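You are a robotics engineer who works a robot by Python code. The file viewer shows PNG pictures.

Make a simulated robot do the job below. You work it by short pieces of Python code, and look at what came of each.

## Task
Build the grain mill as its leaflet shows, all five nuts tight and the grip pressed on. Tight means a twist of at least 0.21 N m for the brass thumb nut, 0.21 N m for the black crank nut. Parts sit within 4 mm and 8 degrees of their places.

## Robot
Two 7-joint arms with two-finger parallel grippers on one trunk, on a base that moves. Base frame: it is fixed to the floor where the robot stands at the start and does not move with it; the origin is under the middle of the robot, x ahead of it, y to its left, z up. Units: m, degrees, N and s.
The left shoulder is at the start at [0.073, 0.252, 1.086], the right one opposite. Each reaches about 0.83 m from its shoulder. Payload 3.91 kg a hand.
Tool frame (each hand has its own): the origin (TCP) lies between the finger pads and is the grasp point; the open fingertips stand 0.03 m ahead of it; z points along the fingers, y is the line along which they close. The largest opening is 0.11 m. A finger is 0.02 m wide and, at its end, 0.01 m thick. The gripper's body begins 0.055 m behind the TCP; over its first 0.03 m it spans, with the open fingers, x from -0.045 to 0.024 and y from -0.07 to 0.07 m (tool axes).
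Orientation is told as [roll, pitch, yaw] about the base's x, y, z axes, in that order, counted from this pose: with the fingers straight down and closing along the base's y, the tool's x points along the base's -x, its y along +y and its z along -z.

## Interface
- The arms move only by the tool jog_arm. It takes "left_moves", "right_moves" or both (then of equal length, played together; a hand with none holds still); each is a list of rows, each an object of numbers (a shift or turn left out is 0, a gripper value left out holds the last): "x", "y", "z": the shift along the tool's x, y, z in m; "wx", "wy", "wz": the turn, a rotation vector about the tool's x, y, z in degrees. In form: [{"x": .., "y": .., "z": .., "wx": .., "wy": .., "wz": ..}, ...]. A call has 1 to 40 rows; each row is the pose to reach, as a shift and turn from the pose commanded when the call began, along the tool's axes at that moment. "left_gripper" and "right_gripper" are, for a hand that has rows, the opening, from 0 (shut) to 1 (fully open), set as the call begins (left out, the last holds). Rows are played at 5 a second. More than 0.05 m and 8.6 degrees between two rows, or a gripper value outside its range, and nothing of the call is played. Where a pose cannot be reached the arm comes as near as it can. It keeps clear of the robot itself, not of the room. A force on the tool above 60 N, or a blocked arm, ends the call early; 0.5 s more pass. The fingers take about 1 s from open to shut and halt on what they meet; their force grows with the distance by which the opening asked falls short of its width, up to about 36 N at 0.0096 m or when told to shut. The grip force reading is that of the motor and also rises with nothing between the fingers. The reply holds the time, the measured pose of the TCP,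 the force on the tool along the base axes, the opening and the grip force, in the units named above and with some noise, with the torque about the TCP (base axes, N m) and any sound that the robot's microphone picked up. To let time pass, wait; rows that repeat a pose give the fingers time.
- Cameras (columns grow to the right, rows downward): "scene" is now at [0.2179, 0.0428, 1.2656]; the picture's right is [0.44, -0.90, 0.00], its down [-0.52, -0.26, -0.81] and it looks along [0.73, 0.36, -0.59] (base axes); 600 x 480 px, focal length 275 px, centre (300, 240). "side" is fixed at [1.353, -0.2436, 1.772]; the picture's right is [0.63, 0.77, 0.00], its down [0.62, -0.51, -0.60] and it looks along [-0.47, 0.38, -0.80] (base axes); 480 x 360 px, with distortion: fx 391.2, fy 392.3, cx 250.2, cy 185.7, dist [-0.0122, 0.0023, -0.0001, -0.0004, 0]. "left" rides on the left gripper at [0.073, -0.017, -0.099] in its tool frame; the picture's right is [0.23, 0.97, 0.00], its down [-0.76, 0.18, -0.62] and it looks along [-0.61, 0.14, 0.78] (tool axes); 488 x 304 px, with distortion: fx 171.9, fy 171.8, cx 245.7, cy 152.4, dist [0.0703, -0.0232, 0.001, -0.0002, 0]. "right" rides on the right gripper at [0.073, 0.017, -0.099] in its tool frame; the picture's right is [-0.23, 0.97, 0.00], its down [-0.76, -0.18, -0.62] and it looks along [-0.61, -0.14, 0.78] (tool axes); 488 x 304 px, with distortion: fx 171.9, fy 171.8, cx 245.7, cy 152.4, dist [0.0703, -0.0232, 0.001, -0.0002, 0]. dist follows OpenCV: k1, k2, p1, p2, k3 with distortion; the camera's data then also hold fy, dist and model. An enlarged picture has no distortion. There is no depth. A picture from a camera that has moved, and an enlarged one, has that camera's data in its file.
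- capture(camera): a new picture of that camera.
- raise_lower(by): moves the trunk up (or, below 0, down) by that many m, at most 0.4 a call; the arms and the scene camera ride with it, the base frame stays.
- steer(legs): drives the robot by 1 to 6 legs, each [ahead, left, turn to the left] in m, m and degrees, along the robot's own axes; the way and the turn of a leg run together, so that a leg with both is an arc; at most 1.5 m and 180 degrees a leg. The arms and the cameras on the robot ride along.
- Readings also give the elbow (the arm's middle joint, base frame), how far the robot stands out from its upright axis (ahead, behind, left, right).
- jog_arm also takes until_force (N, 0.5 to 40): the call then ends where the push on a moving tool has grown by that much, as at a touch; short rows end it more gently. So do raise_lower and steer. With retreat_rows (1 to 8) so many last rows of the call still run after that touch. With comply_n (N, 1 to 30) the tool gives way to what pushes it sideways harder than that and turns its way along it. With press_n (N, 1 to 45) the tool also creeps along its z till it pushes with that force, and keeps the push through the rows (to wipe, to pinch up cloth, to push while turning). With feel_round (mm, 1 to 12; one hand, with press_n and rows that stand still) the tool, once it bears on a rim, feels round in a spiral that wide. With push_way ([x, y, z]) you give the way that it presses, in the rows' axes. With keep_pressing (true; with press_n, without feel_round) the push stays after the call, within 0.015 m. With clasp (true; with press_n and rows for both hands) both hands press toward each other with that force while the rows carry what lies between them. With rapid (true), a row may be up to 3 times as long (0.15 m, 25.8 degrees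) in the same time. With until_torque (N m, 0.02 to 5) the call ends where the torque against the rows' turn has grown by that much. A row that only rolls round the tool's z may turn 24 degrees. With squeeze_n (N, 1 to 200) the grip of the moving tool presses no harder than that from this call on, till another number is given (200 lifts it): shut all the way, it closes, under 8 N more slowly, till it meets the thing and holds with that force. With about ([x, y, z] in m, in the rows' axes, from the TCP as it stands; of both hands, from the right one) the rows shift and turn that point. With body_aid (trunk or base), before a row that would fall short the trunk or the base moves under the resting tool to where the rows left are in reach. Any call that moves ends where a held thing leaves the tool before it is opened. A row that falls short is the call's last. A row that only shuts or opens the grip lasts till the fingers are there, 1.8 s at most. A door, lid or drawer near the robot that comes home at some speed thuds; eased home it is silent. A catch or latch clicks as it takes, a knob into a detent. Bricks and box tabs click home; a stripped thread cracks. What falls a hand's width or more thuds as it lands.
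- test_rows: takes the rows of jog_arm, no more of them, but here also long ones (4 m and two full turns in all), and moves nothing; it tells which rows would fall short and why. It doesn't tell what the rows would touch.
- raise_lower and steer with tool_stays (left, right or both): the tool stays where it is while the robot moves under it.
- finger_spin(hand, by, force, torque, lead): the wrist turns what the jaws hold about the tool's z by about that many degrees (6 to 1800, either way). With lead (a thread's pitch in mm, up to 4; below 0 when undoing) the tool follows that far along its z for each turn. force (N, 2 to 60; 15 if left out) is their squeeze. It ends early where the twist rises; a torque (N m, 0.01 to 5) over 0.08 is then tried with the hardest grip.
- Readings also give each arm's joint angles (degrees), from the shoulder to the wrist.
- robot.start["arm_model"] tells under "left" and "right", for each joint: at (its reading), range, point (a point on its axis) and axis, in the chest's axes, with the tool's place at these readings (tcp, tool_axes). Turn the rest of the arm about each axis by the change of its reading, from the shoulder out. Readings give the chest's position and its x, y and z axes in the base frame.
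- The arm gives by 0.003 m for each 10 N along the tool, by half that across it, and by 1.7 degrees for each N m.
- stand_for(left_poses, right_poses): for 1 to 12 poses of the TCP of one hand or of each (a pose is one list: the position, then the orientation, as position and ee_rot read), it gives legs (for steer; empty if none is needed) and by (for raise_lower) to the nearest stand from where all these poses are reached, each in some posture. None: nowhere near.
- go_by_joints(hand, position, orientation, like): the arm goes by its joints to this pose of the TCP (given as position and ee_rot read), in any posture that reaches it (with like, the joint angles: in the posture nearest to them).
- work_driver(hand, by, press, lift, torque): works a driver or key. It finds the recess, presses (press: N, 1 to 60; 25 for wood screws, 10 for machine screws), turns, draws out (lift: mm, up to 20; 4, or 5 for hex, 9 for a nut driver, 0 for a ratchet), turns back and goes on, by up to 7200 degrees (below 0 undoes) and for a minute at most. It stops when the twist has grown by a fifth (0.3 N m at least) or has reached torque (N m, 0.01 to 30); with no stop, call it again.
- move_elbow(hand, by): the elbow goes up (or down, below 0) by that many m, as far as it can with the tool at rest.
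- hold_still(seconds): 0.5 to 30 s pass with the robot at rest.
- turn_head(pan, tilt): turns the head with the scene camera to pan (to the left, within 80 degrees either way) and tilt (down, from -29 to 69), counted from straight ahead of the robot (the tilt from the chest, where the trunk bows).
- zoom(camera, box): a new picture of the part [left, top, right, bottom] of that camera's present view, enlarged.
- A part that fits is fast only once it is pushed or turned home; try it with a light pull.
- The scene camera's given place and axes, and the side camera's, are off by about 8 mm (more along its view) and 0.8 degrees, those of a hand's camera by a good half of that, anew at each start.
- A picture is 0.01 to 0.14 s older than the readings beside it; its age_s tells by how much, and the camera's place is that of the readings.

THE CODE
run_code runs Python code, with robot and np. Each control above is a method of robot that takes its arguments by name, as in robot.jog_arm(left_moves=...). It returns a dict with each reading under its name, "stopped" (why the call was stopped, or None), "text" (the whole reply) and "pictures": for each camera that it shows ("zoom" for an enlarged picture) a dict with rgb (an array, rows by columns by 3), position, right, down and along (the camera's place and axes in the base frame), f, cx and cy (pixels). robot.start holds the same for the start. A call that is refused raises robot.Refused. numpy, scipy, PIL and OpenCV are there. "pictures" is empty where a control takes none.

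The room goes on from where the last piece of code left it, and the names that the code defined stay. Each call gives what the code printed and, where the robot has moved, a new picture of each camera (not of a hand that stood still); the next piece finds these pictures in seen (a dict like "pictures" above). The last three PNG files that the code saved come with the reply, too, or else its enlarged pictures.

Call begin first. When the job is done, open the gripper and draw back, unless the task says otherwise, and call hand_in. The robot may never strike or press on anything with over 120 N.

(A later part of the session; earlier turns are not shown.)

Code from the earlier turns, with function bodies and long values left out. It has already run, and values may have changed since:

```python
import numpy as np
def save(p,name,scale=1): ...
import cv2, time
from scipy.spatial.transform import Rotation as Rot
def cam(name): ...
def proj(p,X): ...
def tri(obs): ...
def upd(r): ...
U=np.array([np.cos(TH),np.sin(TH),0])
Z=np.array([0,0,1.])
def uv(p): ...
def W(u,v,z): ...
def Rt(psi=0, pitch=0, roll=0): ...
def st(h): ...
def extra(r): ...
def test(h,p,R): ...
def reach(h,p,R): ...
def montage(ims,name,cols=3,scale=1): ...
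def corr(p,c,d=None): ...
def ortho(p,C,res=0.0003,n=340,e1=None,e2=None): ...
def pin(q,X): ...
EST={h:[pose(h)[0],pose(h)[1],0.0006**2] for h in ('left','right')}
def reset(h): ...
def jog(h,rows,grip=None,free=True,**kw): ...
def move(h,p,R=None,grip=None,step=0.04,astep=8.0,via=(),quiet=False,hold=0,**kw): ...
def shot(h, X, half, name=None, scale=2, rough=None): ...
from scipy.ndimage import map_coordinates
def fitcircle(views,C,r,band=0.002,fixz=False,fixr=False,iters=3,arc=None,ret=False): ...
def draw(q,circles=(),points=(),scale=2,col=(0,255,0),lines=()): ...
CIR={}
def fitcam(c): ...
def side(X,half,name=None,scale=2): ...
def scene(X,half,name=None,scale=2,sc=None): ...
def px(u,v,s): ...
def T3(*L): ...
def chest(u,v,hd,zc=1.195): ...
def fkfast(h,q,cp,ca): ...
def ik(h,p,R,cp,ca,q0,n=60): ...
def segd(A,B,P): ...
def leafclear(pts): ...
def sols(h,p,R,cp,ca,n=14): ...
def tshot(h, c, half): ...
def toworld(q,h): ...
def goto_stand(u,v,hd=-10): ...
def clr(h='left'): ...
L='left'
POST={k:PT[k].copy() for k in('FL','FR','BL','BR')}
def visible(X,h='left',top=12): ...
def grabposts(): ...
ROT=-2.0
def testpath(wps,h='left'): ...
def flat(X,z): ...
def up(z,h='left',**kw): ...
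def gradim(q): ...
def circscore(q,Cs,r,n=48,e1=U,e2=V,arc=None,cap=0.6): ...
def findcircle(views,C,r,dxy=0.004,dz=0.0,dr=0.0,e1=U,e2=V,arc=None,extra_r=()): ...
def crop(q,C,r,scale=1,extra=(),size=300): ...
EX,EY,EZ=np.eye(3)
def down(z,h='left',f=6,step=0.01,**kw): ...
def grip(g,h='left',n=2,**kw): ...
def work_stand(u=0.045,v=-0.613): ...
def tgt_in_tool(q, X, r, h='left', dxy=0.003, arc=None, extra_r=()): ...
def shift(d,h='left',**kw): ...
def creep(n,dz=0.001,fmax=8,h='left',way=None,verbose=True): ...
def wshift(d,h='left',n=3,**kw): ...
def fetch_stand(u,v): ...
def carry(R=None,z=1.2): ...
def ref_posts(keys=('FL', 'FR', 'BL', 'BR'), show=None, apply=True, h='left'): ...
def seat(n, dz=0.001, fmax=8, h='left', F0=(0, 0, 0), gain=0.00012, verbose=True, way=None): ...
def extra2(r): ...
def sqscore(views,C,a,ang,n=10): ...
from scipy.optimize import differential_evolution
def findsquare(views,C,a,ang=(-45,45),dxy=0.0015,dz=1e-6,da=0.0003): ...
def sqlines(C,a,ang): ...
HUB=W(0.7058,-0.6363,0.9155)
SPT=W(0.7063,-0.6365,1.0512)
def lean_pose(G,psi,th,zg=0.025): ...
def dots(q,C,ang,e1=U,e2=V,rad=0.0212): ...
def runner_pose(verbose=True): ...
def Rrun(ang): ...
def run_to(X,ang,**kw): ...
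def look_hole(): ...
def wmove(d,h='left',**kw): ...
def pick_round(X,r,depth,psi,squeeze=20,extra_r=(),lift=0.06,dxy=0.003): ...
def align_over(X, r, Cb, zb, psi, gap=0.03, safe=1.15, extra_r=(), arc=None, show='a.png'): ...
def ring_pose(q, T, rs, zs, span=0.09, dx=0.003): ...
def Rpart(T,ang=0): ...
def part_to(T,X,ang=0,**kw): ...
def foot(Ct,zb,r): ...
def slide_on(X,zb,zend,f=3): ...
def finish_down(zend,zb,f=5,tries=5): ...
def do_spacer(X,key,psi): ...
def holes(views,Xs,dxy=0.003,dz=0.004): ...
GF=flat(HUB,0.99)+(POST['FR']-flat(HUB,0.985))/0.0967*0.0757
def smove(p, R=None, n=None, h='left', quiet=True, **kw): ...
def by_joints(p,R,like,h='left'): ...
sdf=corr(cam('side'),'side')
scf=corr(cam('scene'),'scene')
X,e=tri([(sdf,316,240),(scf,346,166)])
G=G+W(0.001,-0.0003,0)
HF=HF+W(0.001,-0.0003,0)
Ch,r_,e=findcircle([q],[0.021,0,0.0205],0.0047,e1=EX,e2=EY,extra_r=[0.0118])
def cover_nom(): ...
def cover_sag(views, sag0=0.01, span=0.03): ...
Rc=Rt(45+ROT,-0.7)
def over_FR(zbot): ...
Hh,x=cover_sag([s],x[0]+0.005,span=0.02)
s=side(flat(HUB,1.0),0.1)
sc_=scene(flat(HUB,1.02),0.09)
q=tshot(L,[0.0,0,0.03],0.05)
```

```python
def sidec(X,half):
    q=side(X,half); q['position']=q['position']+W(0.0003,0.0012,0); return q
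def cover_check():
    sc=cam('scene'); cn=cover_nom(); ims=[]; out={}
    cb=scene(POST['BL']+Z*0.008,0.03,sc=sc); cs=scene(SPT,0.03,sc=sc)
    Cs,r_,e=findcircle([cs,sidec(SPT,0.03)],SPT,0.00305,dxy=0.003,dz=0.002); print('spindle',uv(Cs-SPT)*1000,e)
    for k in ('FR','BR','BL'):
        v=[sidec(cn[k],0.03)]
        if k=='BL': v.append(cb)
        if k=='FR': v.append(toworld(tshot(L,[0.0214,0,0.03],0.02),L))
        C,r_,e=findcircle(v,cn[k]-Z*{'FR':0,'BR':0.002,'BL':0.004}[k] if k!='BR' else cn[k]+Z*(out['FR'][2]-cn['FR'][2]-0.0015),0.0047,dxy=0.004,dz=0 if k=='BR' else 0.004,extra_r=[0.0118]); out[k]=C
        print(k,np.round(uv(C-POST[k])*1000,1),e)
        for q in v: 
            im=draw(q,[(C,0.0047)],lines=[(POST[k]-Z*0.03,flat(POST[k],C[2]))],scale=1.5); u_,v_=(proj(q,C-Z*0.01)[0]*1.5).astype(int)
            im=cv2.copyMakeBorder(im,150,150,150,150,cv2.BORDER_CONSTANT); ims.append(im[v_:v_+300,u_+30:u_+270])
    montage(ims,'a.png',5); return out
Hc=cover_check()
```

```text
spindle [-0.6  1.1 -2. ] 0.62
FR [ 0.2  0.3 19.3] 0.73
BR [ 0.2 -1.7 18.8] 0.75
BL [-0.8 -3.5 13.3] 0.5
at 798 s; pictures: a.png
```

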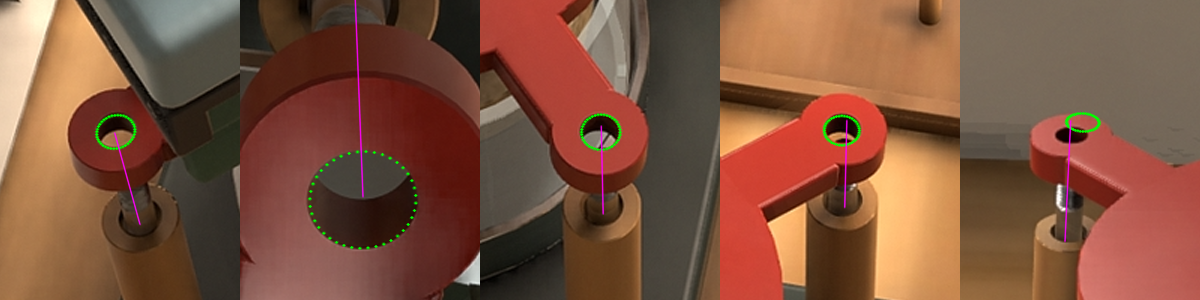

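```python
def pitch_about(dp,c=(0.0214,0,0.025),d=(0,0,0),dyaw=0,n=12):
    p,R=EST[L][:2]; c=np.array(c); R2=Rot.from_rotvec(Z*np.radians(dyaw)).as_matrix()@R@Rot.from_rotvec([0,np.radians(dp),0]).as_matrix()
    return smove(p+R@c-R2@c+np.array(d),R2,n=n)
pitch_about(-3.0,d=-Z*0.004); st(L)
def cover_check(z0):
    sc=cam('scene'); ims=[]; out={}
    cb=scene(POST['BL']+Z*0.008,0.03,sc=sc)
    for k in ('FR','BL','BR'):
        X=flat(POST[k],z0); v=[sidec(X,0.03)]
        if k=='BL': v.append(cb)
        if k=='FR': v.append(toworld(tshot(L,[0.0214,0,0.03],0.02),L))
        if k=='BR': X=flat(X,(out['FR'][2]+out['BL'][2])/2)
        C,r_,e=findcircle(v,X,0.0047,dxy=0.003,dz=0 if k=='BR' else 0.007,extra_r=[0.0118]); out[k]=C
        print(k,np.round(uv(C-POST[k])*1000,1),e)
        for q in v: 
            im=draw(q,[(C,0.0047)],lines=[(POST[k]-Z*0.03,flat(POST[k],C[2]))],scale=1.5); u_,v_=(proj(q,C-Z*0.01)[0]*1.5).astype(int)
            im=cv2.copyMakeBorder(im,150,150,150,150,cv2.BORDER_CONSTANT); ims.append(im[v_:v_+300,u_+30:u_+270])
    montage(ims,'a.png',5); return out
Hc=cover_check(1.0)
```

```text
left uvz [ 0.651  -0.6881  1.0212] rpy [ 0.1 -3.7 42.7] F [-0.1 -0.1 -3.4] M [-0.2   0.24 -0.04] w 0.0196 gf 36.1
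FR [-0.4 -1.1 17.9] 0.69
BL [-0.5 -1.4 15.4] 0.78
BR [-0.9 -1.3 16.6] 0.76
at 801 s; pictures: scene, left, side, a.png
```

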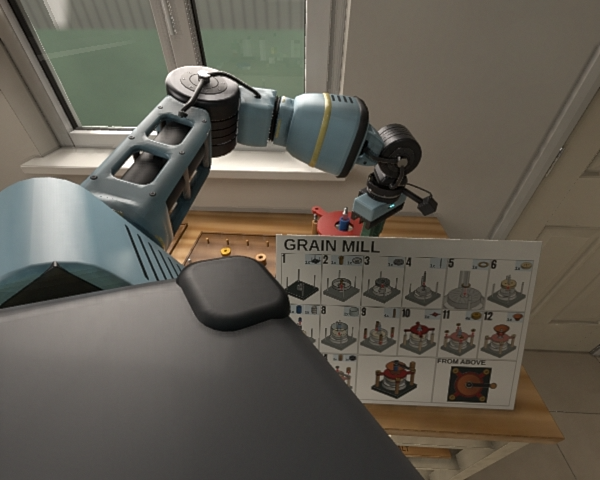

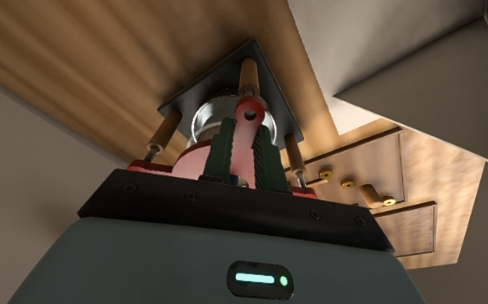

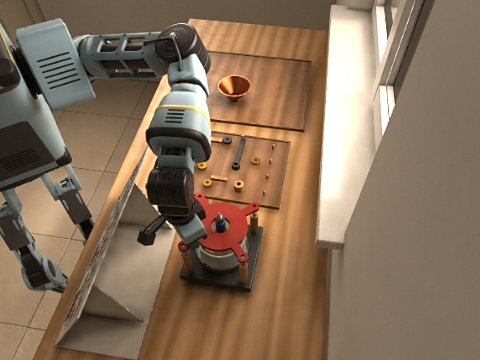

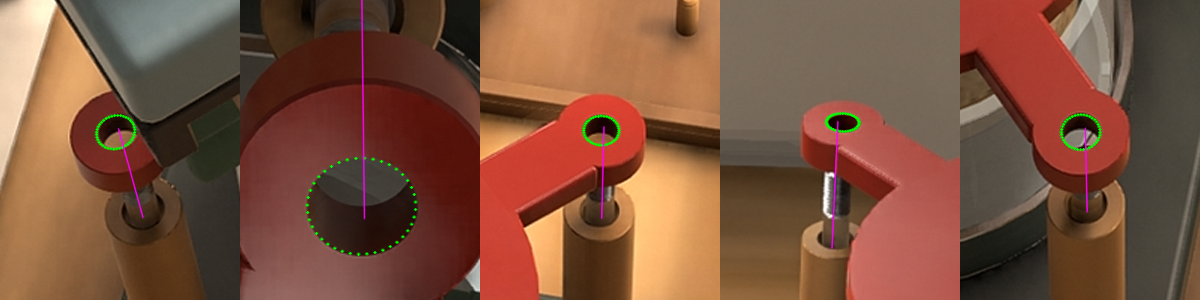

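```python
pitch_about(-0.6,d=W(0.0006,0.0011,0),n=6)
r=wmove(-Z*0.020,step=0.0015,until_force=3)
s=sidec(flat(HUB,0.98),0.1); save(s,'a.png',1.5)
```

```text
STOPPED: stopped in row 10 (left hand): the force on the tool changed by as much as was asked; the commanded pose now lies on the row's line, as far along as the tool got
left uvz [ 0.6493 -0.6861  1.0102] rpy [-0.1 -4.4 42.8] F [ 0.6  0.8 -3.8] M [-0.22  0.21  0.01] w 0.0196 gf 35.9
  >> left joints allow a turn about the tool's z of: [120.0, -230.0] | stopped in row 10 (left hand): the force on the tool changed by as much as was asked; the commanded pose now lies on the row's line, as far along as the tool got
at 805 s; pictures: scene, left, side, a.png
```

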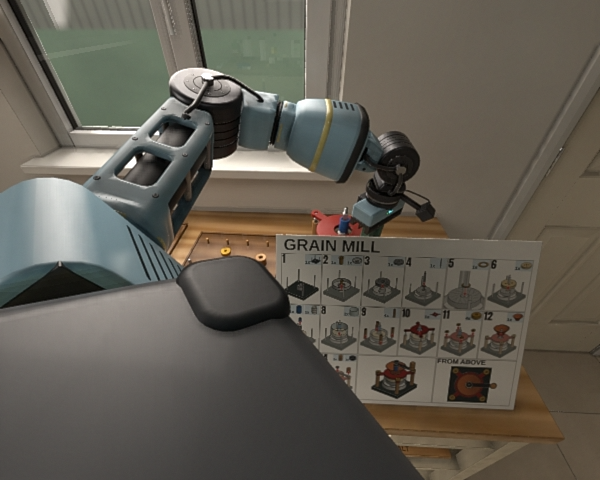

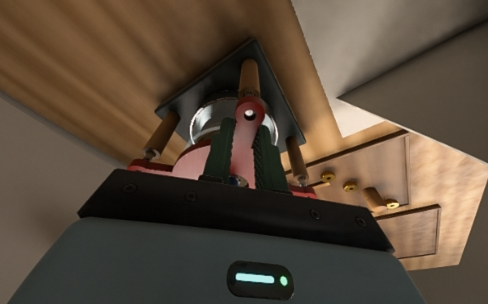

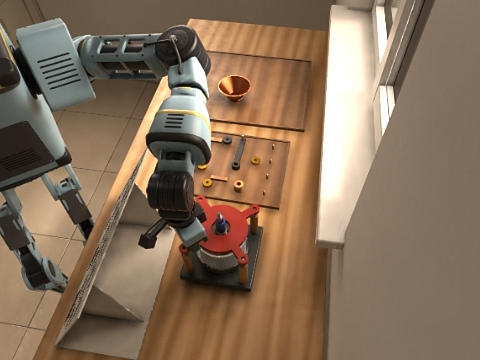

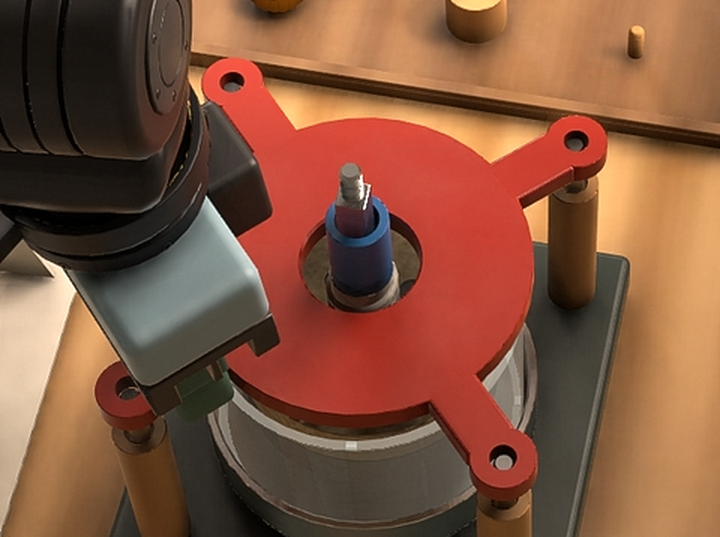

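```python
r=seat(14,dz=0.0018,fmax=9,F0=(0,0,-3.6))
```

```text
cmd [ 0.6493 -0.686   1.0084] meas [ 0.6496 -0.6861  1.0081] F [ 0.7 -1.7  0.3] M [-0.27  0.21  0.03] 0.0196
  cmd [ 0.6493 -0.6862  1.0066] meas [ 0.6508 -0.6871  1.0065] F [ 0.2 -3.   0.5] M [-0.27  0.22  0.07] 0.0196
  cmd [ 0.6493 -0.6866  1.0048] meas [ 0.6505 -0.6872  1.0051] F [-0.3 -0.5 -0.2] M [-0.19  0.24  0.1 ] 0.0196
  cmd [ 0.6493 -0.6866  1.003 ] meas [ 0.6504 -0.6887  1.003 ] F [ 0.4 -0.1 -0.6] M [-0.19  0.22  0.03] 0.0196
  cmd [ 0.6493 -0.6866  1.0012] meas [ 0.6506 -0.6874  1.002 ] F [-0.1  0.3 -0.2] M [-0.23  0.21  0.01] 0.0196
  cmd [ 0.6493 -0.6866  0.9994] meas [ 0.6498 -0.6868  0.9988] F [-0.  -0.5  0. ] M [-0.21  0.23  0.02] 0.0196
  cmd [ 0.6493 -0.6866  0.9976] meas [ 0.6494 -0.6869  0.9965] F [-0.2 -1.1 -0.5] M [-0.22  0.19  0.05] 0.0196
  cmd [ 0.6493 -0.6867  0.9958] meas [ 0.6502 -0.6881  0.9951] F [ 0.1  0.9 -0.1] M [-0.17  0.22 -0.01] 0.0196
  cmd [ 0.6493 -0.6866  0.994 ] meas [ 0.6499 -0.6874  0.9942] F [ 0.7 -2.   0.5] M [-0.23  0.18  0.01] 0.0196
  cmd [ 0.6493 -0.6868  0.9922] meas [ 0.6513 -0.6873  0.992 ] F [-0.3 -0.  -0.4] M [-0.15  0.2   0.03] 0.0196
  cmd [ 0.6493 -0.6868  0.9904] meas [ 0.6501 -0.6872  0.9908] F [-0.1 -0.4  0.8] M [-0.05  0.1   0.08] 0.0196
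  cmd [ 0.6493 -0.6868  0.9886] meas [ 0.6502 -0.6876  0.9901] F [-0.5  0.   2.4] M [-0.03 -0.2   0.05] 0.0196
  cmd [ 0.6493 -0.6868  0.9868] meas [ 0.6502 -0.6876  0.9901] F [0.2 0.1 6.3] M [ 0.06 -0.13  0.08] 0.0196
off by [ 1.  -0.8  5.1]
  cmd [ 0.6493 -0.6868  0.985 ] meas [ 0.6503 -0.6877  0.9901] F [ 0.1  0.4 10.7] M [ 0.16 -0.03  0.04] 0.0196
at 815 s; pictures: scene, left, side
```

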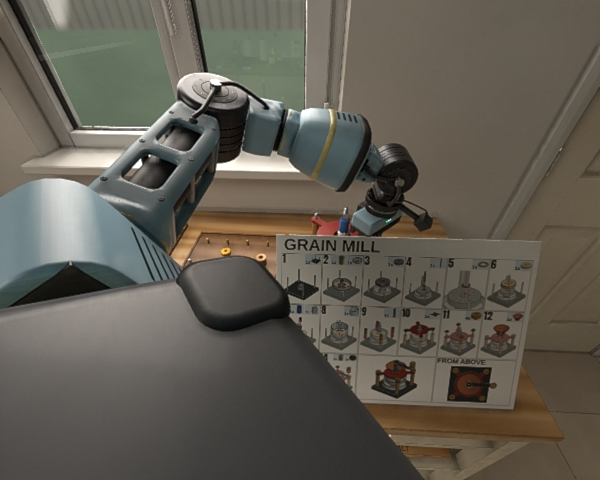

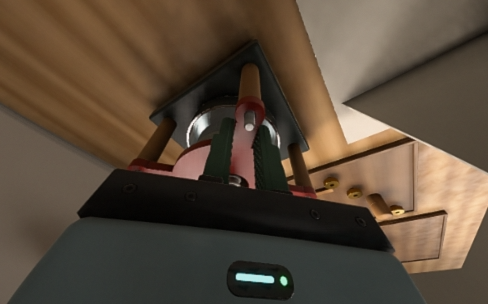

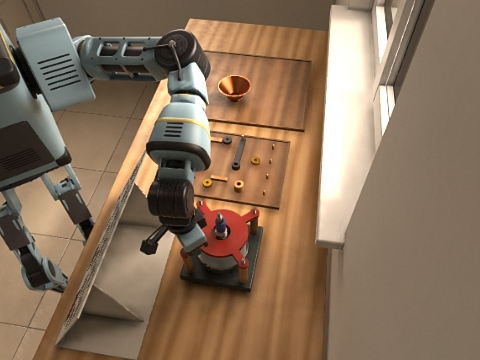

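```python
wshift(Z*0.0045,free=False); grip(0.3)
wmove(Z*0.05,step=0.01,quiet=True); smove(flat(GF,1.14),Rt(43))
smove(W(0.70,-0.50,1.17),Rt(30))
s=sidec(flat(HUB,0.97),0.1)
C,r_,e=findcircle([s],flat(HUB,0.9695),0.0225,dxy=0.002,extra_r=[0.0638]); print('cover',uv(C),e)
goto_stand(0.045,-0.615)
NUT={k:CIR[k][0].copy() for k in('nutA','nutB','nutC','nutD','black')}
X=NUT['nutD']
move(L,flat(X,1.1),Rt(20),quiet=True); clr()
vs=[]
for p,R in [(flat(X,0.93)-U*0.04,Rt(20,-25)),(flat(X,0.95),Rt(20))]:
    if not reach(L,p,R): print('no',test(L,p,R)); continue
    move(L,p,R,hold=2,grip=0.36); clr(); vs.append(shot(L,X,0.018))
vs.append(side(X,0.03))
C,r_,e=findcircle(vs,X,0.0035,dxy=0.002,dz=0.003,dr=0.0007); print(uv(C),r_*2000,e)
montage([draw(q,[(C,r_)],scale=1) for q in vs]+[s],'a.png',2)
```

```text
left uvz [ 0.6507 -0.6874  0.9901] rpy [-0.3 -4.3 42.9] F [-0.7  0.5  0.1] M [ 0.01  0.02 -0.04] w 0.0334 gf 0.0
  >> left joints allow a turn about the tool's z of: [120.0, -230.0]
cover [ 0.7067 -0.6357  0.9695] 0.78
steer None (array([ 0.0443, -0.6114]), -9.3)
  q [ -44.   71.   90.   85. -102.  115. -135.] elbow [ 0.474 -0.228  1.166] upper 0.22 fore 0.266 chest z 1.2092
left uvz [ 0.7034 -0.3207  0.9281] rpy [ -0.1 -25.1  19.9] F [ 0.2 -0.3 -0.2] M [-0.01 -0.01  0.02] w 0.0398 gf 0.0
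  >> left joints allow a turn about the tool's z of: [60.0, -330.0]
  q [ -47.   49.   64.  114. -129.   77. -120.] elbow [ 0.367 -0.182  1.11 ] upper 0.25 fore 0.189 chest z 1.2094
left uvz [ 0.7406 -0.3186  0.9514] rpy [-0.2  0.1 20.2] F [-0.3 -1.6 -0.8] M [-0.01 -0.01  0.  ] w 0.0398 gf 0.1
  >> left joints allow a turn about the tool's z of: [30.0, -310.0]
  q [ -44.   65.   67.   86. -101.   91. -135.] elbow [ 0.451 -0.216  1.141] upper 0.226 fore 0.249 chest z 1.2109
[ 0.7418 -0.3191  0.8727] 8.4 1.0
at 836 s; pictures: scene, right, left, side, a.png
```

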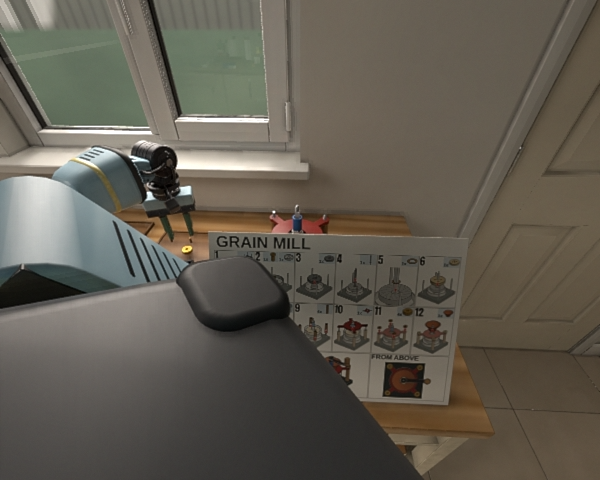

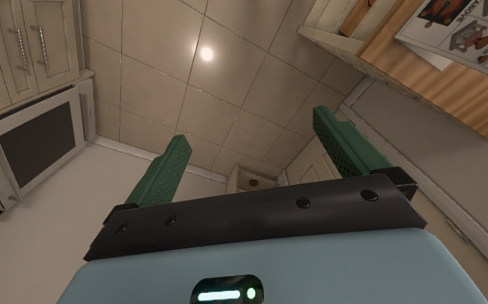

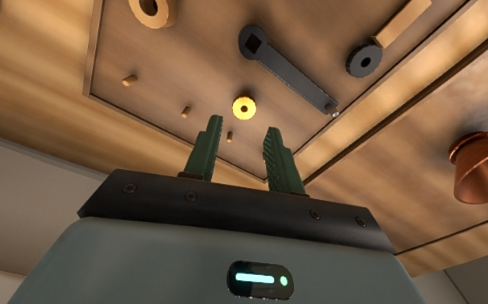

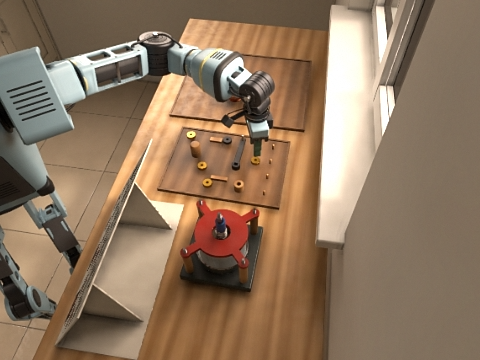

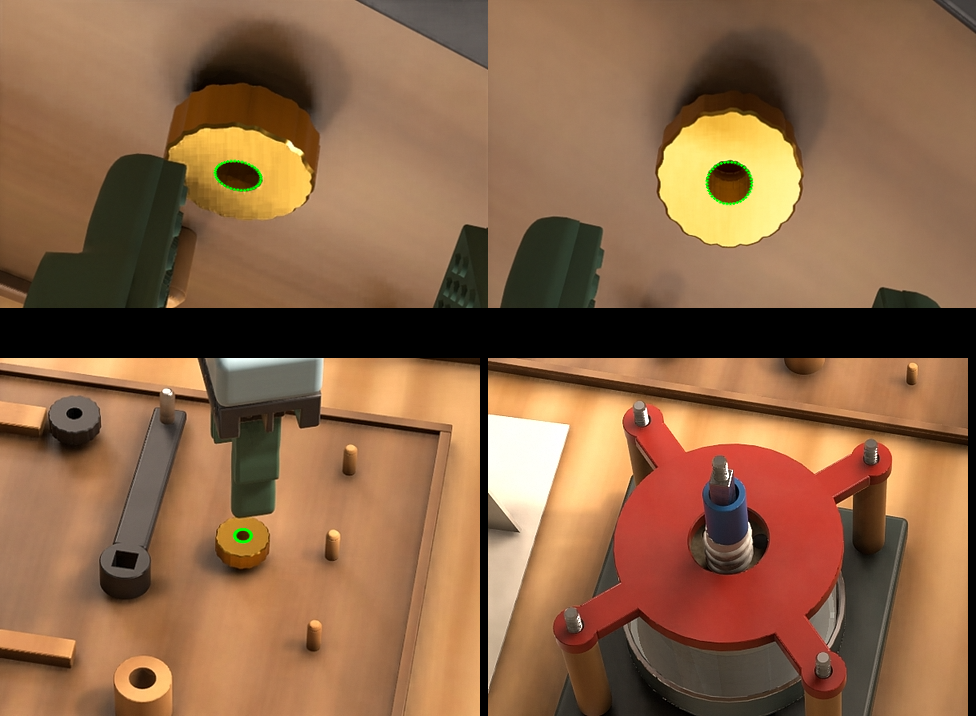

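```python
NUT['nutD']=C.copy()
Ct=pick_round(NUT['nutD'],0.0043,0.010,20,squeeze=20,lift=0.05)
zb=Ct[2]+0.015
up(1.10,step=0.03); move(L,flat(POST['BL'],1.11),Rt(90),quiet=True); clr()
r=upd(robot.move_elbow(hand='left',by=0.08)); reset(L); clr()
q=align_over(POST['BL'],0.00305,Ct,zb,90,gap=0.028,safe=1.09,show='b.png'); clr()
save(q,'b.png')
```

```text
above [-0.0111  0.6033 37.5786] 1.0
round [ 0.3636 -0.9137 19.8077] 1.0 [ 0.7419 -0.3182  0.8926]
left uvz [ 0.7415 -0.3187  0.8925] rpy [-0.1  0.  20.2] F [-1.2  0.4 -0.9] M [-0.    0.01  0.  ] w 0.0264 gf 17.2
  >> left joints allow a turn about the tool's z of: [30.0, -330.0]
left uvz [ 0.7412 -0.3179  0.9424] rpy [-0.1  0.  20.2] F [ 0.2 -0.6  0.1] M [ 0.03 -0.01  0.01] w 0.0264 gf 17.2
  >> left joints allow a turn about the tool's z of: [30.0, -320.0]
held [ 0.      0.3    19.8077] 1.0
  q [-42. 101.  72.  81. -86. 101. -38.] elbow [ 0.57  -0.35   1.239] upper 0.165 fore 0.197 chest z 1.2109
  q [ -3. 112.  17.  82. -69.  86. -40.] elbow [ 0.554 -0.356  1.312] upper 0.198 fore 0.234 chest z 1.2092
target [ 1.0235  1.2887 62.6725] 0.86 d [0.9739 0.9639]
target [-0.316   0.2722 62.7786] 0.9 d [-0.3802 -0.0598]
  q [ -9. 109.  15.  84. -71.  78. -40.] elbow [ 0.561 -0.357  1.293] upper 0.188 fore 0.21 chest z 1.2092
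at 852 s; pictures: scene, left, side, a.png, b.png
```

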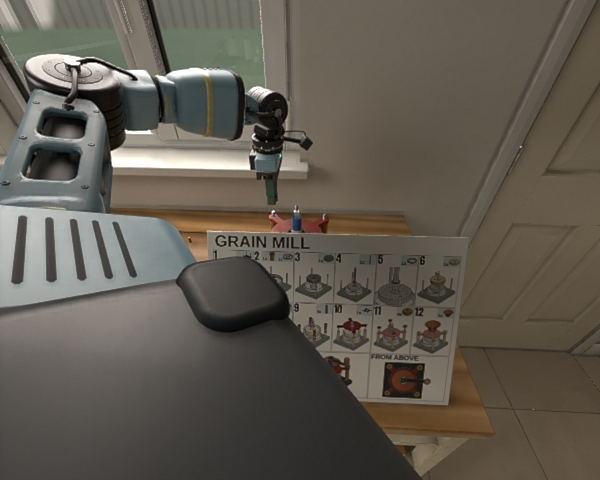

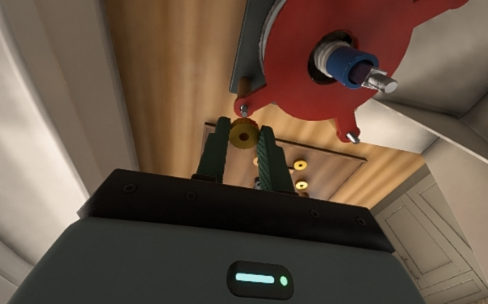

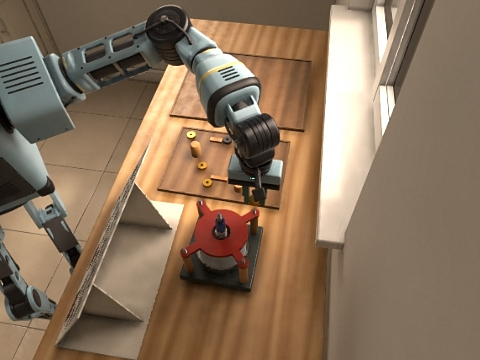

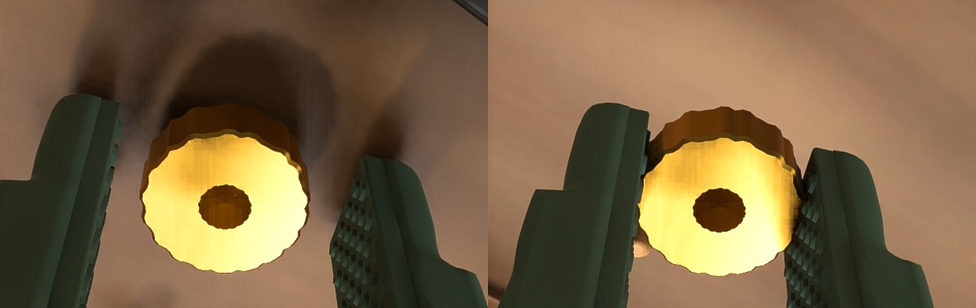

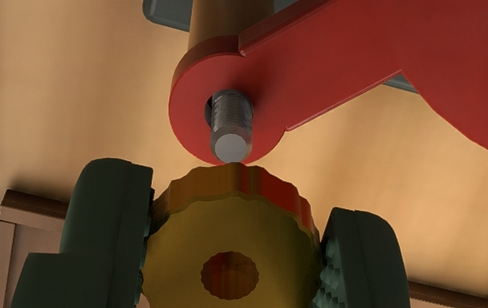

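```python
move(L,flat(EST[L][0],0.985+zb+0.004),step=0.01,until_force=3,quiet=True)
r=wmove(-Z*0.016,step=0.0015,until_force=3)
print('nut bottom',EST[L][0][2]-zb)
r=seat(3,dz=0.0007,fmax=5)
montage([tshot(L,[0,0,0.03],0.02),scene(POST['BL'],0.03),side(POST['BL'],0.03)],'a.png',3)
```

```text
STOPPED: stopped in row 11 (left hand): the force on the tool changed by as much as was asked; the commanded pose now lies on the row's line, as far along as the tool got
left uvz [ 0.7772 -0.5711  1.0083] rpy [-0.1 -0.2 90.1] F [-0.4 -0.4 -0.2] M [-0.02 -0.01  0.01] w 0.0253 gf 17.2
  >> left joints allow a turn about the tool's z of: [130.0, -250.0] | stopped in row 11 (left hand): the force on the tool changed by as much as was asked; the commanded pose now lies on the row's line, as far along as the tool got
nut bottom 0.9734922998481512
  cmd [ 0.7772 -0.5711  1.0076] meas [ 0.7772 -0.5711  1.0083] F [-0.2  0.6  3. ] M [ 0.01 -0.01 -0.02] 0.0253
  cmd [ 0.7772 -0.5711  1.0069] meas [ 0.7772 -0.5711  1.0083] F [0.1 1.8 1.8] M [ 0.01  0.02 -0.01] 0.0253
  cmd [ 0.7772 -0.5709  1.0062] meas [ 0.7772 -0.5711  1.0083] F [0.1 0.4 5. ] M [0.02 0.01 0.02] 0.0253
at 858 s; pictures: scene, left, side, a.png
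```

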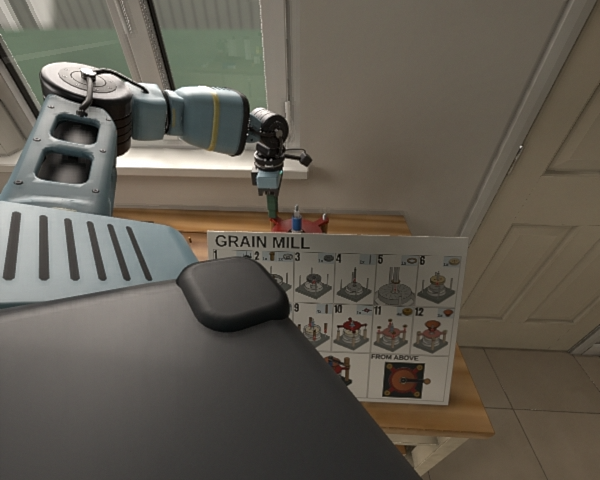

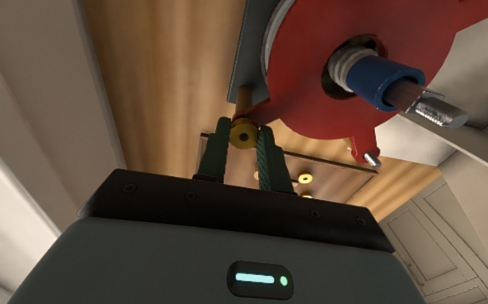

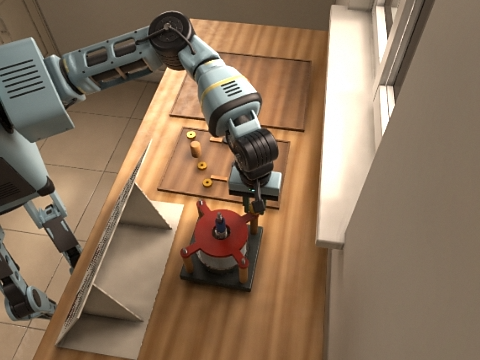

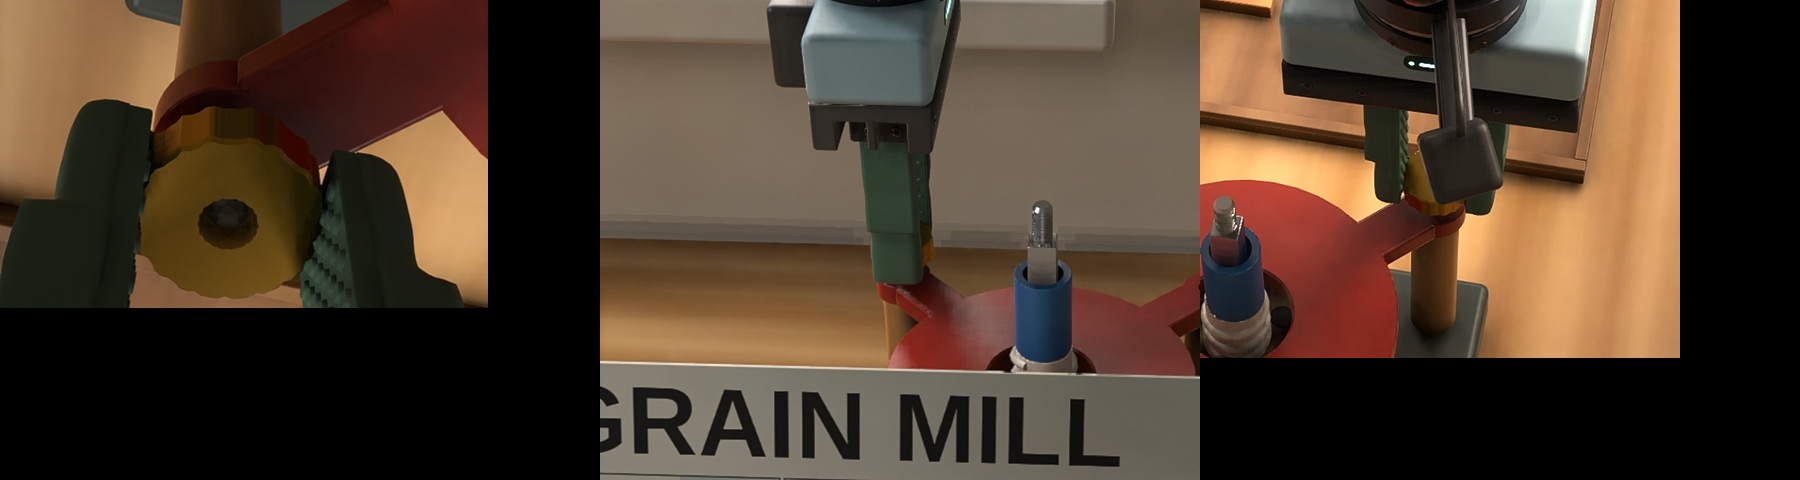

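```python
def turn(deg,step=12,dz=0,h='left',**kw):
    n=int(np.ceil(abs(deg)/step)); rows=[{'wz':float(deg*i/n),'z':float(dz*i/n)} for i in range(1,n+1)]
    r=jog(h,rows+[rows[-1]]*2,**kw); st(h); extra2(r); return r
r=turn(110,step=10,free=False,until_torque=0.15)
save(tshot(L,[0,0,0.03],0.02),'a.png')
```

```text
left uvz [ 0.7757 -0.5687  1.0084] rpy [  0.1   0.1 -20.2] F [-0.3  0.1  1.7] M [0.01 0.   0.  ] w 0.0253 gf 17.7
at 861 s; pictures: scene, left, side, a.png
```

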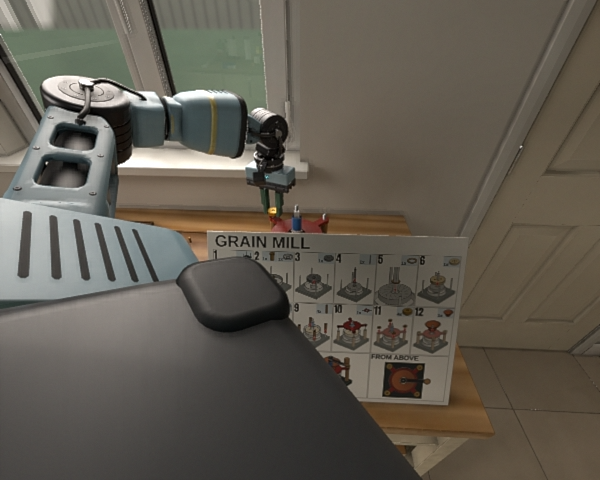

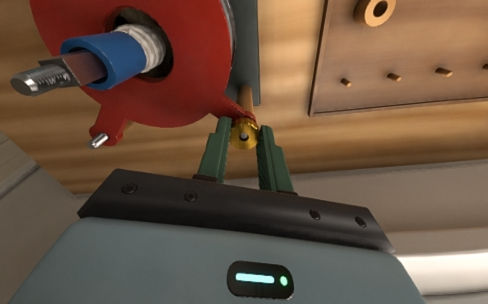

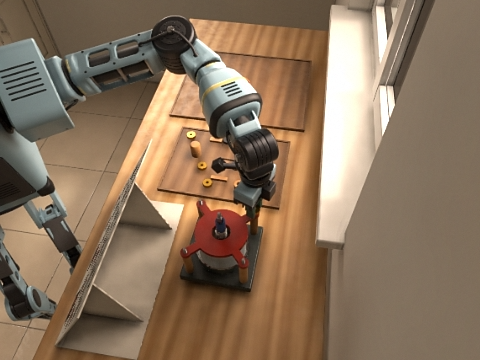

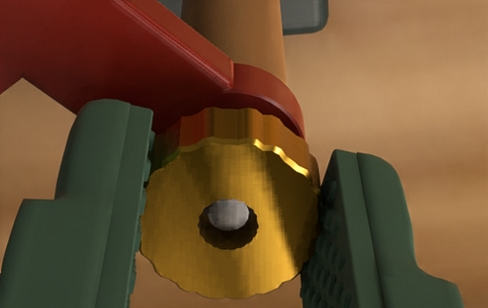

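```python
grip(0.34,n=3)
wmove(Z*0.0005,quiet=True)
turn(-170,step=20)
q=tshot(L,[0,0,0.025],0.02); Cn,r_,e=findcircle([q],[0,0,0.0198],0.0043,e1=EX,e2=EY); print(Cn*1000,e)
r=upd(robot.finger_spin(hand='left',by=360,force=15,torque=0.3,lead=1.5)); reset(L); st(L); extra(r); clr()
q2=tshot(L,[0,0,0.025],0.02); Cn,r_,e=findcircle([q2],[0,0,0.0198],0.0043,e1=EX,e2=EY); print(Cn*1000,e)
montage([q,q2],'a.png',2)
```

```text
left uvz [ 0.7744 -0.5691  1.0065] rpy [  0.1   0.1 -20.2] F [0.  0.9 0.5] M [-0.01 -0.01  0.04] w 0.0374 gf 0.1
  >> left joints allow a turn about the tool's z of: [20.0, -360.0]
left uvz [ 0.7748 -0.5691  1.0065] rpy [  0.2  -0.1 149.8] F [0.2 0.6 0. ] M [ 0.01  0.02 -0.01] w 0.0374 gf 0.0
[-0.3  0.2 19.8] 0.92
left uvz [ 0.7764 -0.5696  1.0053] rpy [  0.4   0.3 150. ] F [-0.1  0.2 -0.6] M [0.01 0.   0.  ] w 0.0416 gf 0.0
  >> fingers rolled: 360.0 | strokes: 4
  q [-11. 120.  -2.  84. -56.  61.  14.] elbow [ 0.561 -0.393  1.33 ] upper 0.196 fore 0.211 chest z 1.2087
[-0.6  0.4 19.8] 0.96
at 891 s; pictures: scene, left, side, a.png
```

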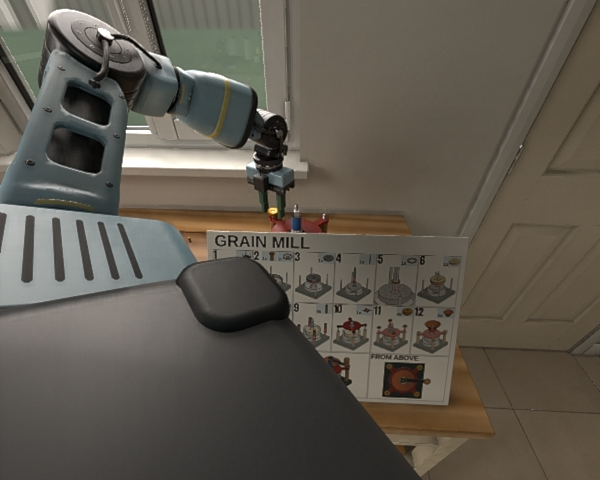

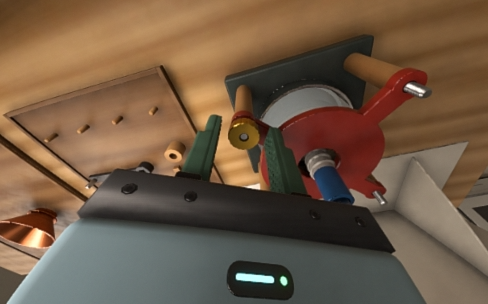

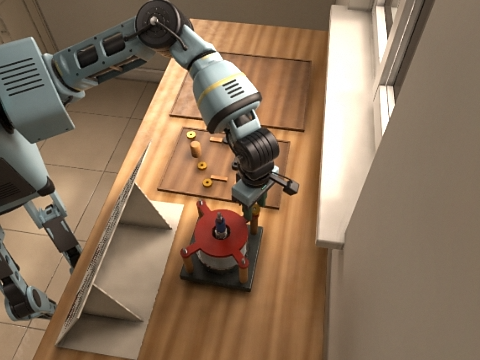

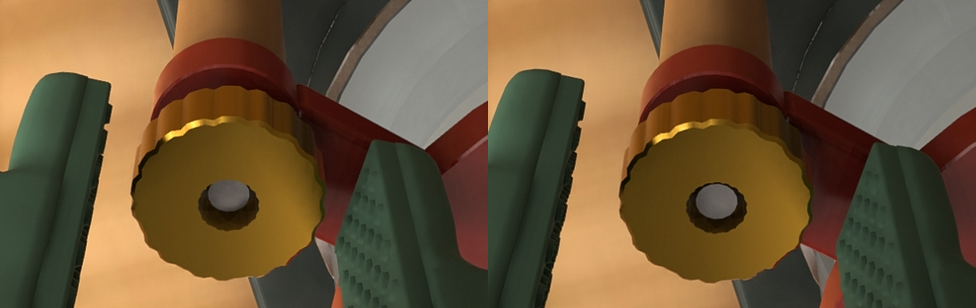

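```python
r=upd(robot.finger_spin(hand='left',by=1080,force=15,torque=0.3,lead=1.25)); reset(L); st(L); extra(r); clr()
q2=tshot(L,[0,0,0.025],0.02); Cn,r_,e=findcircle([q2],[0,0,0.0198],0.0043,e1=EX,e2=EY); print(Cn*1000,e)
save(q2,'a.png')
```

```text
left uvz [ 0.7769 -0.571   1.0042] rpy [-0.3  0.3 40.8] F [ 0.9 -0.2  0.7] M [-0.01  0.02  0.02] w 0.0415 gf 0.0
  >> fingers rolled: 982.0 | strokes: 9 | stopped: the twist at the wrist rose to the torque asked for
  q [-12. 112.   8.  84. -67.  68. -91.] elbow [ 0.565 -0.369  1.297] upper 0.185 fore 0.199 chest z 1.2087
[-0.5  0.3 19.8] 0.99
at 967 s; pictures: scene, left, side, a.png
```

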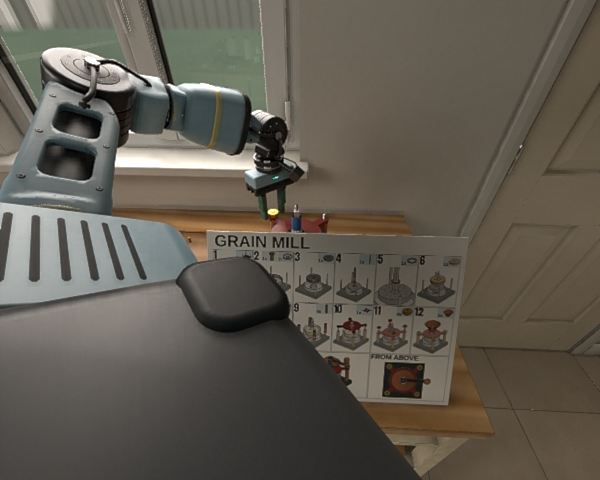

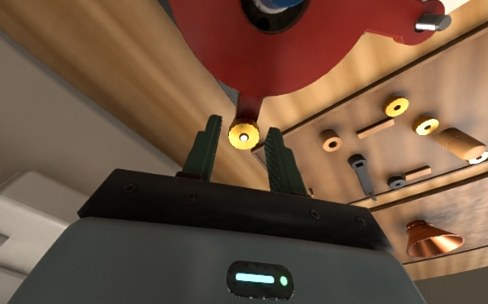

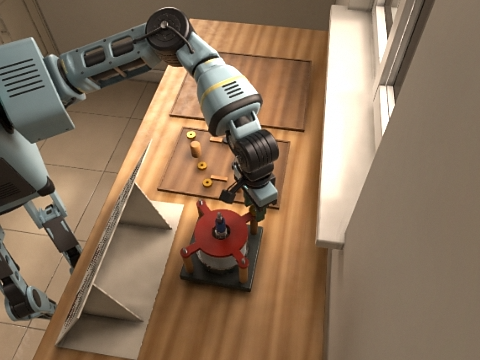

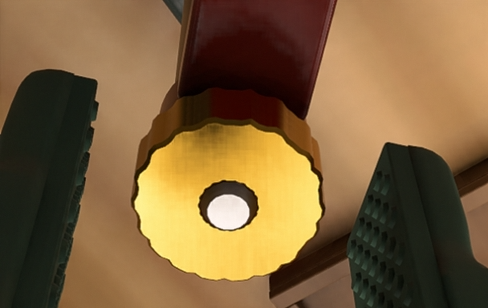

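```python
def prove(target=0.28,step=0.5,nmax=40,h='left',opening=0.36):
    r=jog(h,[{'x':0}]*4,grip=0,squeeze_n=200,free=False); r=upd(robot.hold_still(seconds=1)); M0=0.0
    print('  gripped w',r[h+'_gripper_width'],'F',np.round(uv(r[h+'_contact_force']),1),'Mz',r[h+'_moment'][2]); y0=r[h+'_ee_rot'][2]; log=[]; tot=0
    for i in range(nmax):
        r=jog(h,[{'wz':step}]*5,free=False); tot+=step; Mz=r[h+'_moment'][2]; log.append((tot,round((y0-r[h+'_ee_rot'][2]+180)%360-180,1),Mz)); extra2(r)
        if Mz>target-0.03:
            r=upd(robot.hold_still(seconds=1)); Mz=r[h+'_moment'][2]; log.append(('mean',Mz))
            if Mz>=target: break
    print('  ',log)
    r=jog(h,[{'wz':-0.4}]*2,free=False); r=jog(h,[{'x':0}]*4,grip=opening,free=False); extra2(r)
    return Mz
prove()
```

```text
gripped w 0.025 F [-0.5 -0.1  0.2] Mz 0.09
   [(0.5, 0.3, 0.18), (1.0, 1.0, 0.2), (1.5, 1.4, 0.2), (2.0, 2.1, 0.21), (2.5, 2.3, 0.15), (3.0, 3.1, 0.17), (3.5, 3.3, 0.13), (4.0, 4.0, 0.22), (4.5, 4.7, 0.18), (5.0, 4.8, 0.17), (5.5, 5.2, 0.19), (6.0, 5.9, 0.25), (6.5, 6.6, 0.22), (7.0, 6.8, 0.19), (7.5, 7.6, 0.22), (8.0, 7.8, 0.16), (8.5, 8.5, 0.16), (9.0, 8.8, 0.18), (9.5, 9.5, 0.21), (10.0, 9.8, 0.12), (10.5, 10.4, 0.2), (11.0, 11.1, 0.18), (11.5, 11.4, 0.17), (12.0, 12.1, 0.2), (12.5, 12.4, 0.18), (13.0, 13.0, 0.24), (13.5, 13.3, 0.18), (14.0, 14.0, 0.23), (14.5, 14.2, 0.15), (15.0, 14.9, 0.17), (15.5, 15.2, 0.21), (16.0, 16.0, 0.19), (16.5, 16.5, 0.22), (17.0, 16.8, 0.14), (17.5, 17.5, 0.21), (18.0, 17.9, 0.15), (18.5, 18.4, 0.2), (19.0, 18.8, 0.14), (19.5, 19.4, 0.21), (20.0, 20.0, 0.21)]
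at 1016 s; pictures: scene, left, side
```

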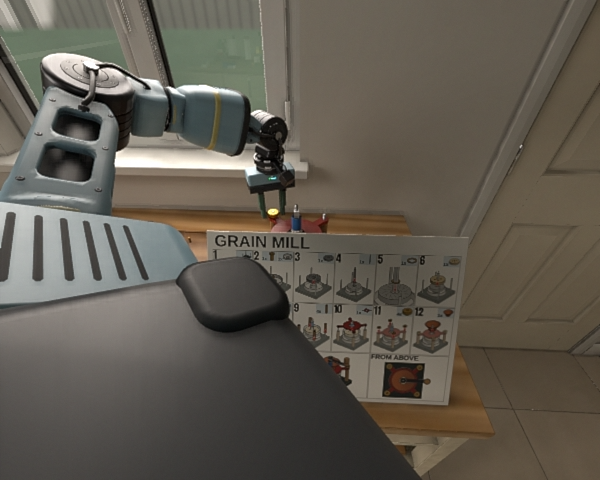

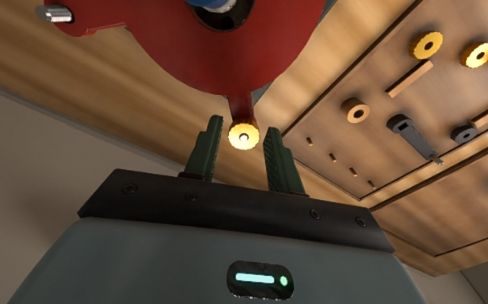

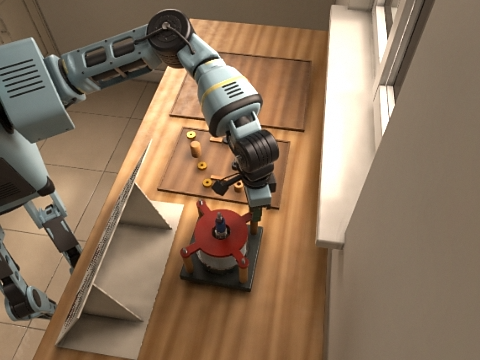

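```python
q3=tshot(L,[0,0,0.025],0.02)
def nutface(q,z=0.0198):
    C,r_,e=findcircle([q],[0,0,z],0.0043,e1=EX,e2=EY); im=ortho(q,C,0.0001,320,e1=EY,e2=-EX)[0]
    g=cv2.cvtColor(im,cv2.COLOR_RGB2GRAY).astype(np.float32); hpf=g-cv2.GaussianBlur(g,(0,0),5)
    return np.hstack([im,cv2.cvtColor(np.clip(128+hpf*18,0,255).astype(np.uint8),cv2.COLOR_GRAY2RGB)])
montage([nutface(q2),nutface(q3)],'a.png',2); st(L)
```

```text
left uvz [ 0.7768 -0.5709  1.0041] rpy [-0.2  0.4 20.9] F [-0.2 -0.5  0.7] M [ 0.02 -0.02  0.  ] w 0.0392 gf 0.0
at 1016 s; pictures: a.png
```

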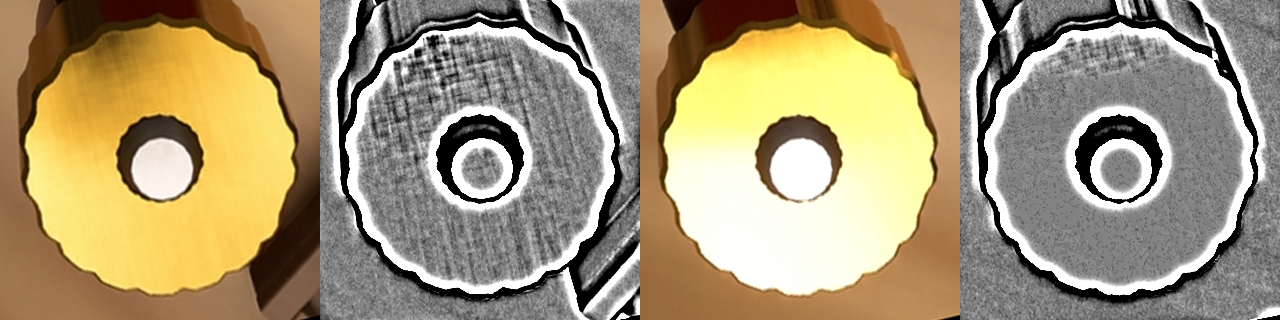

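```python
def flute(z=0.0198,N=None,q=None):
    q=tshot(L,[0,0,0.022],0.018) if q is None else q
    C,r_,e=findcircle([q],[0,0,z],0.0043,e1=EX,e2=EY)
    t=np.radians(np.r_[np.arange(-50,50,0.5),np.arange(130,230,0.5)]); rr=np.linspace(0.0120,0.0142,12)
    X=C+rr[None,:,None]*(np.cos(t)[:,None,None]*EX+np.sin(t)[:,None,None]*EY); p=pin(q,X)[0]
    g=cv2.cvtColor(np.asarray(q['rgb']).astype(np.uint8),cv2.COLOR_RGB2GRAY).astype(np.float32)
    v=map_coordinates(g,[p[...,1],p[...,0]],order=1); out=[]
    for sl in (slice(0,200),slice(200,400)):
        w=v[sl]; s=np.sign(w[:,0].mean()-w[:,-1].mean())*w.mean(1); tt=t[sl]; s=s-np.polyval(np.polyfit(tt,s,3),tt); hn=np.hanning(200)
        amp={n:np.sum(s*hn*np.exp(-1j*n*tt)) for n in range(14,25)}; n=N or max(amp,key=lambda k:abs(amp[k]))
        out.append((n,round(-np.degrees(np.angle(amp[n]))/n,1),round(abs(amp[n])/100,1)))
    return out
print(flute(q=q2),flute(q=q3))
r=jog(L,[{'x':0}]*4,grip=0,squeeze_n=200,free=False); print(flute(),r['left_moment'])
for i in range(2):
    r=jog(L,[{'wz':2},{'wz':4}],free=False); m=r['left_moment'][2]; r=upd(robot.hold_still(seconds=1)); m2=r['left_moment'][2]; r=upd(robot.hold_still(seconds=2)); print(m,m2,r['left_moment'][2],r['left_ee_rot'][2],r['left_gripper_width'],flute())
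save(tshot(L,[0,0,0.022],0.018),'a.png')
```

```text
[(19, np.float64(-1.0), np.float64(3.9)), (18, np.float64(-0.2), np.float64(3.7))] [(18, np.float64(-0.8), np.float64(5.7)), (18, np.float64(1.1), np.float64(4.5))]
[(18, np.float64(-0.8), np.float64(5.0)), (18, np.float64(1.2), np.float64(5.0))] [0.03, 0.0, 0.04]
0.45 0.18 0.15 59.4 0.0252 [(18, np.float64(-0.5), np.float64(5.4)), (18, np.float64(1.2), np.float64(4.7))]
0.52 0.2 0.16 55.3 0.0252 [(17, np.float64(-0.5), np.float64(5.7)), (18, np.float64(1.0), np.float64(5.2))]
at 1024 s; pictures: scene, left, side, a.png
```

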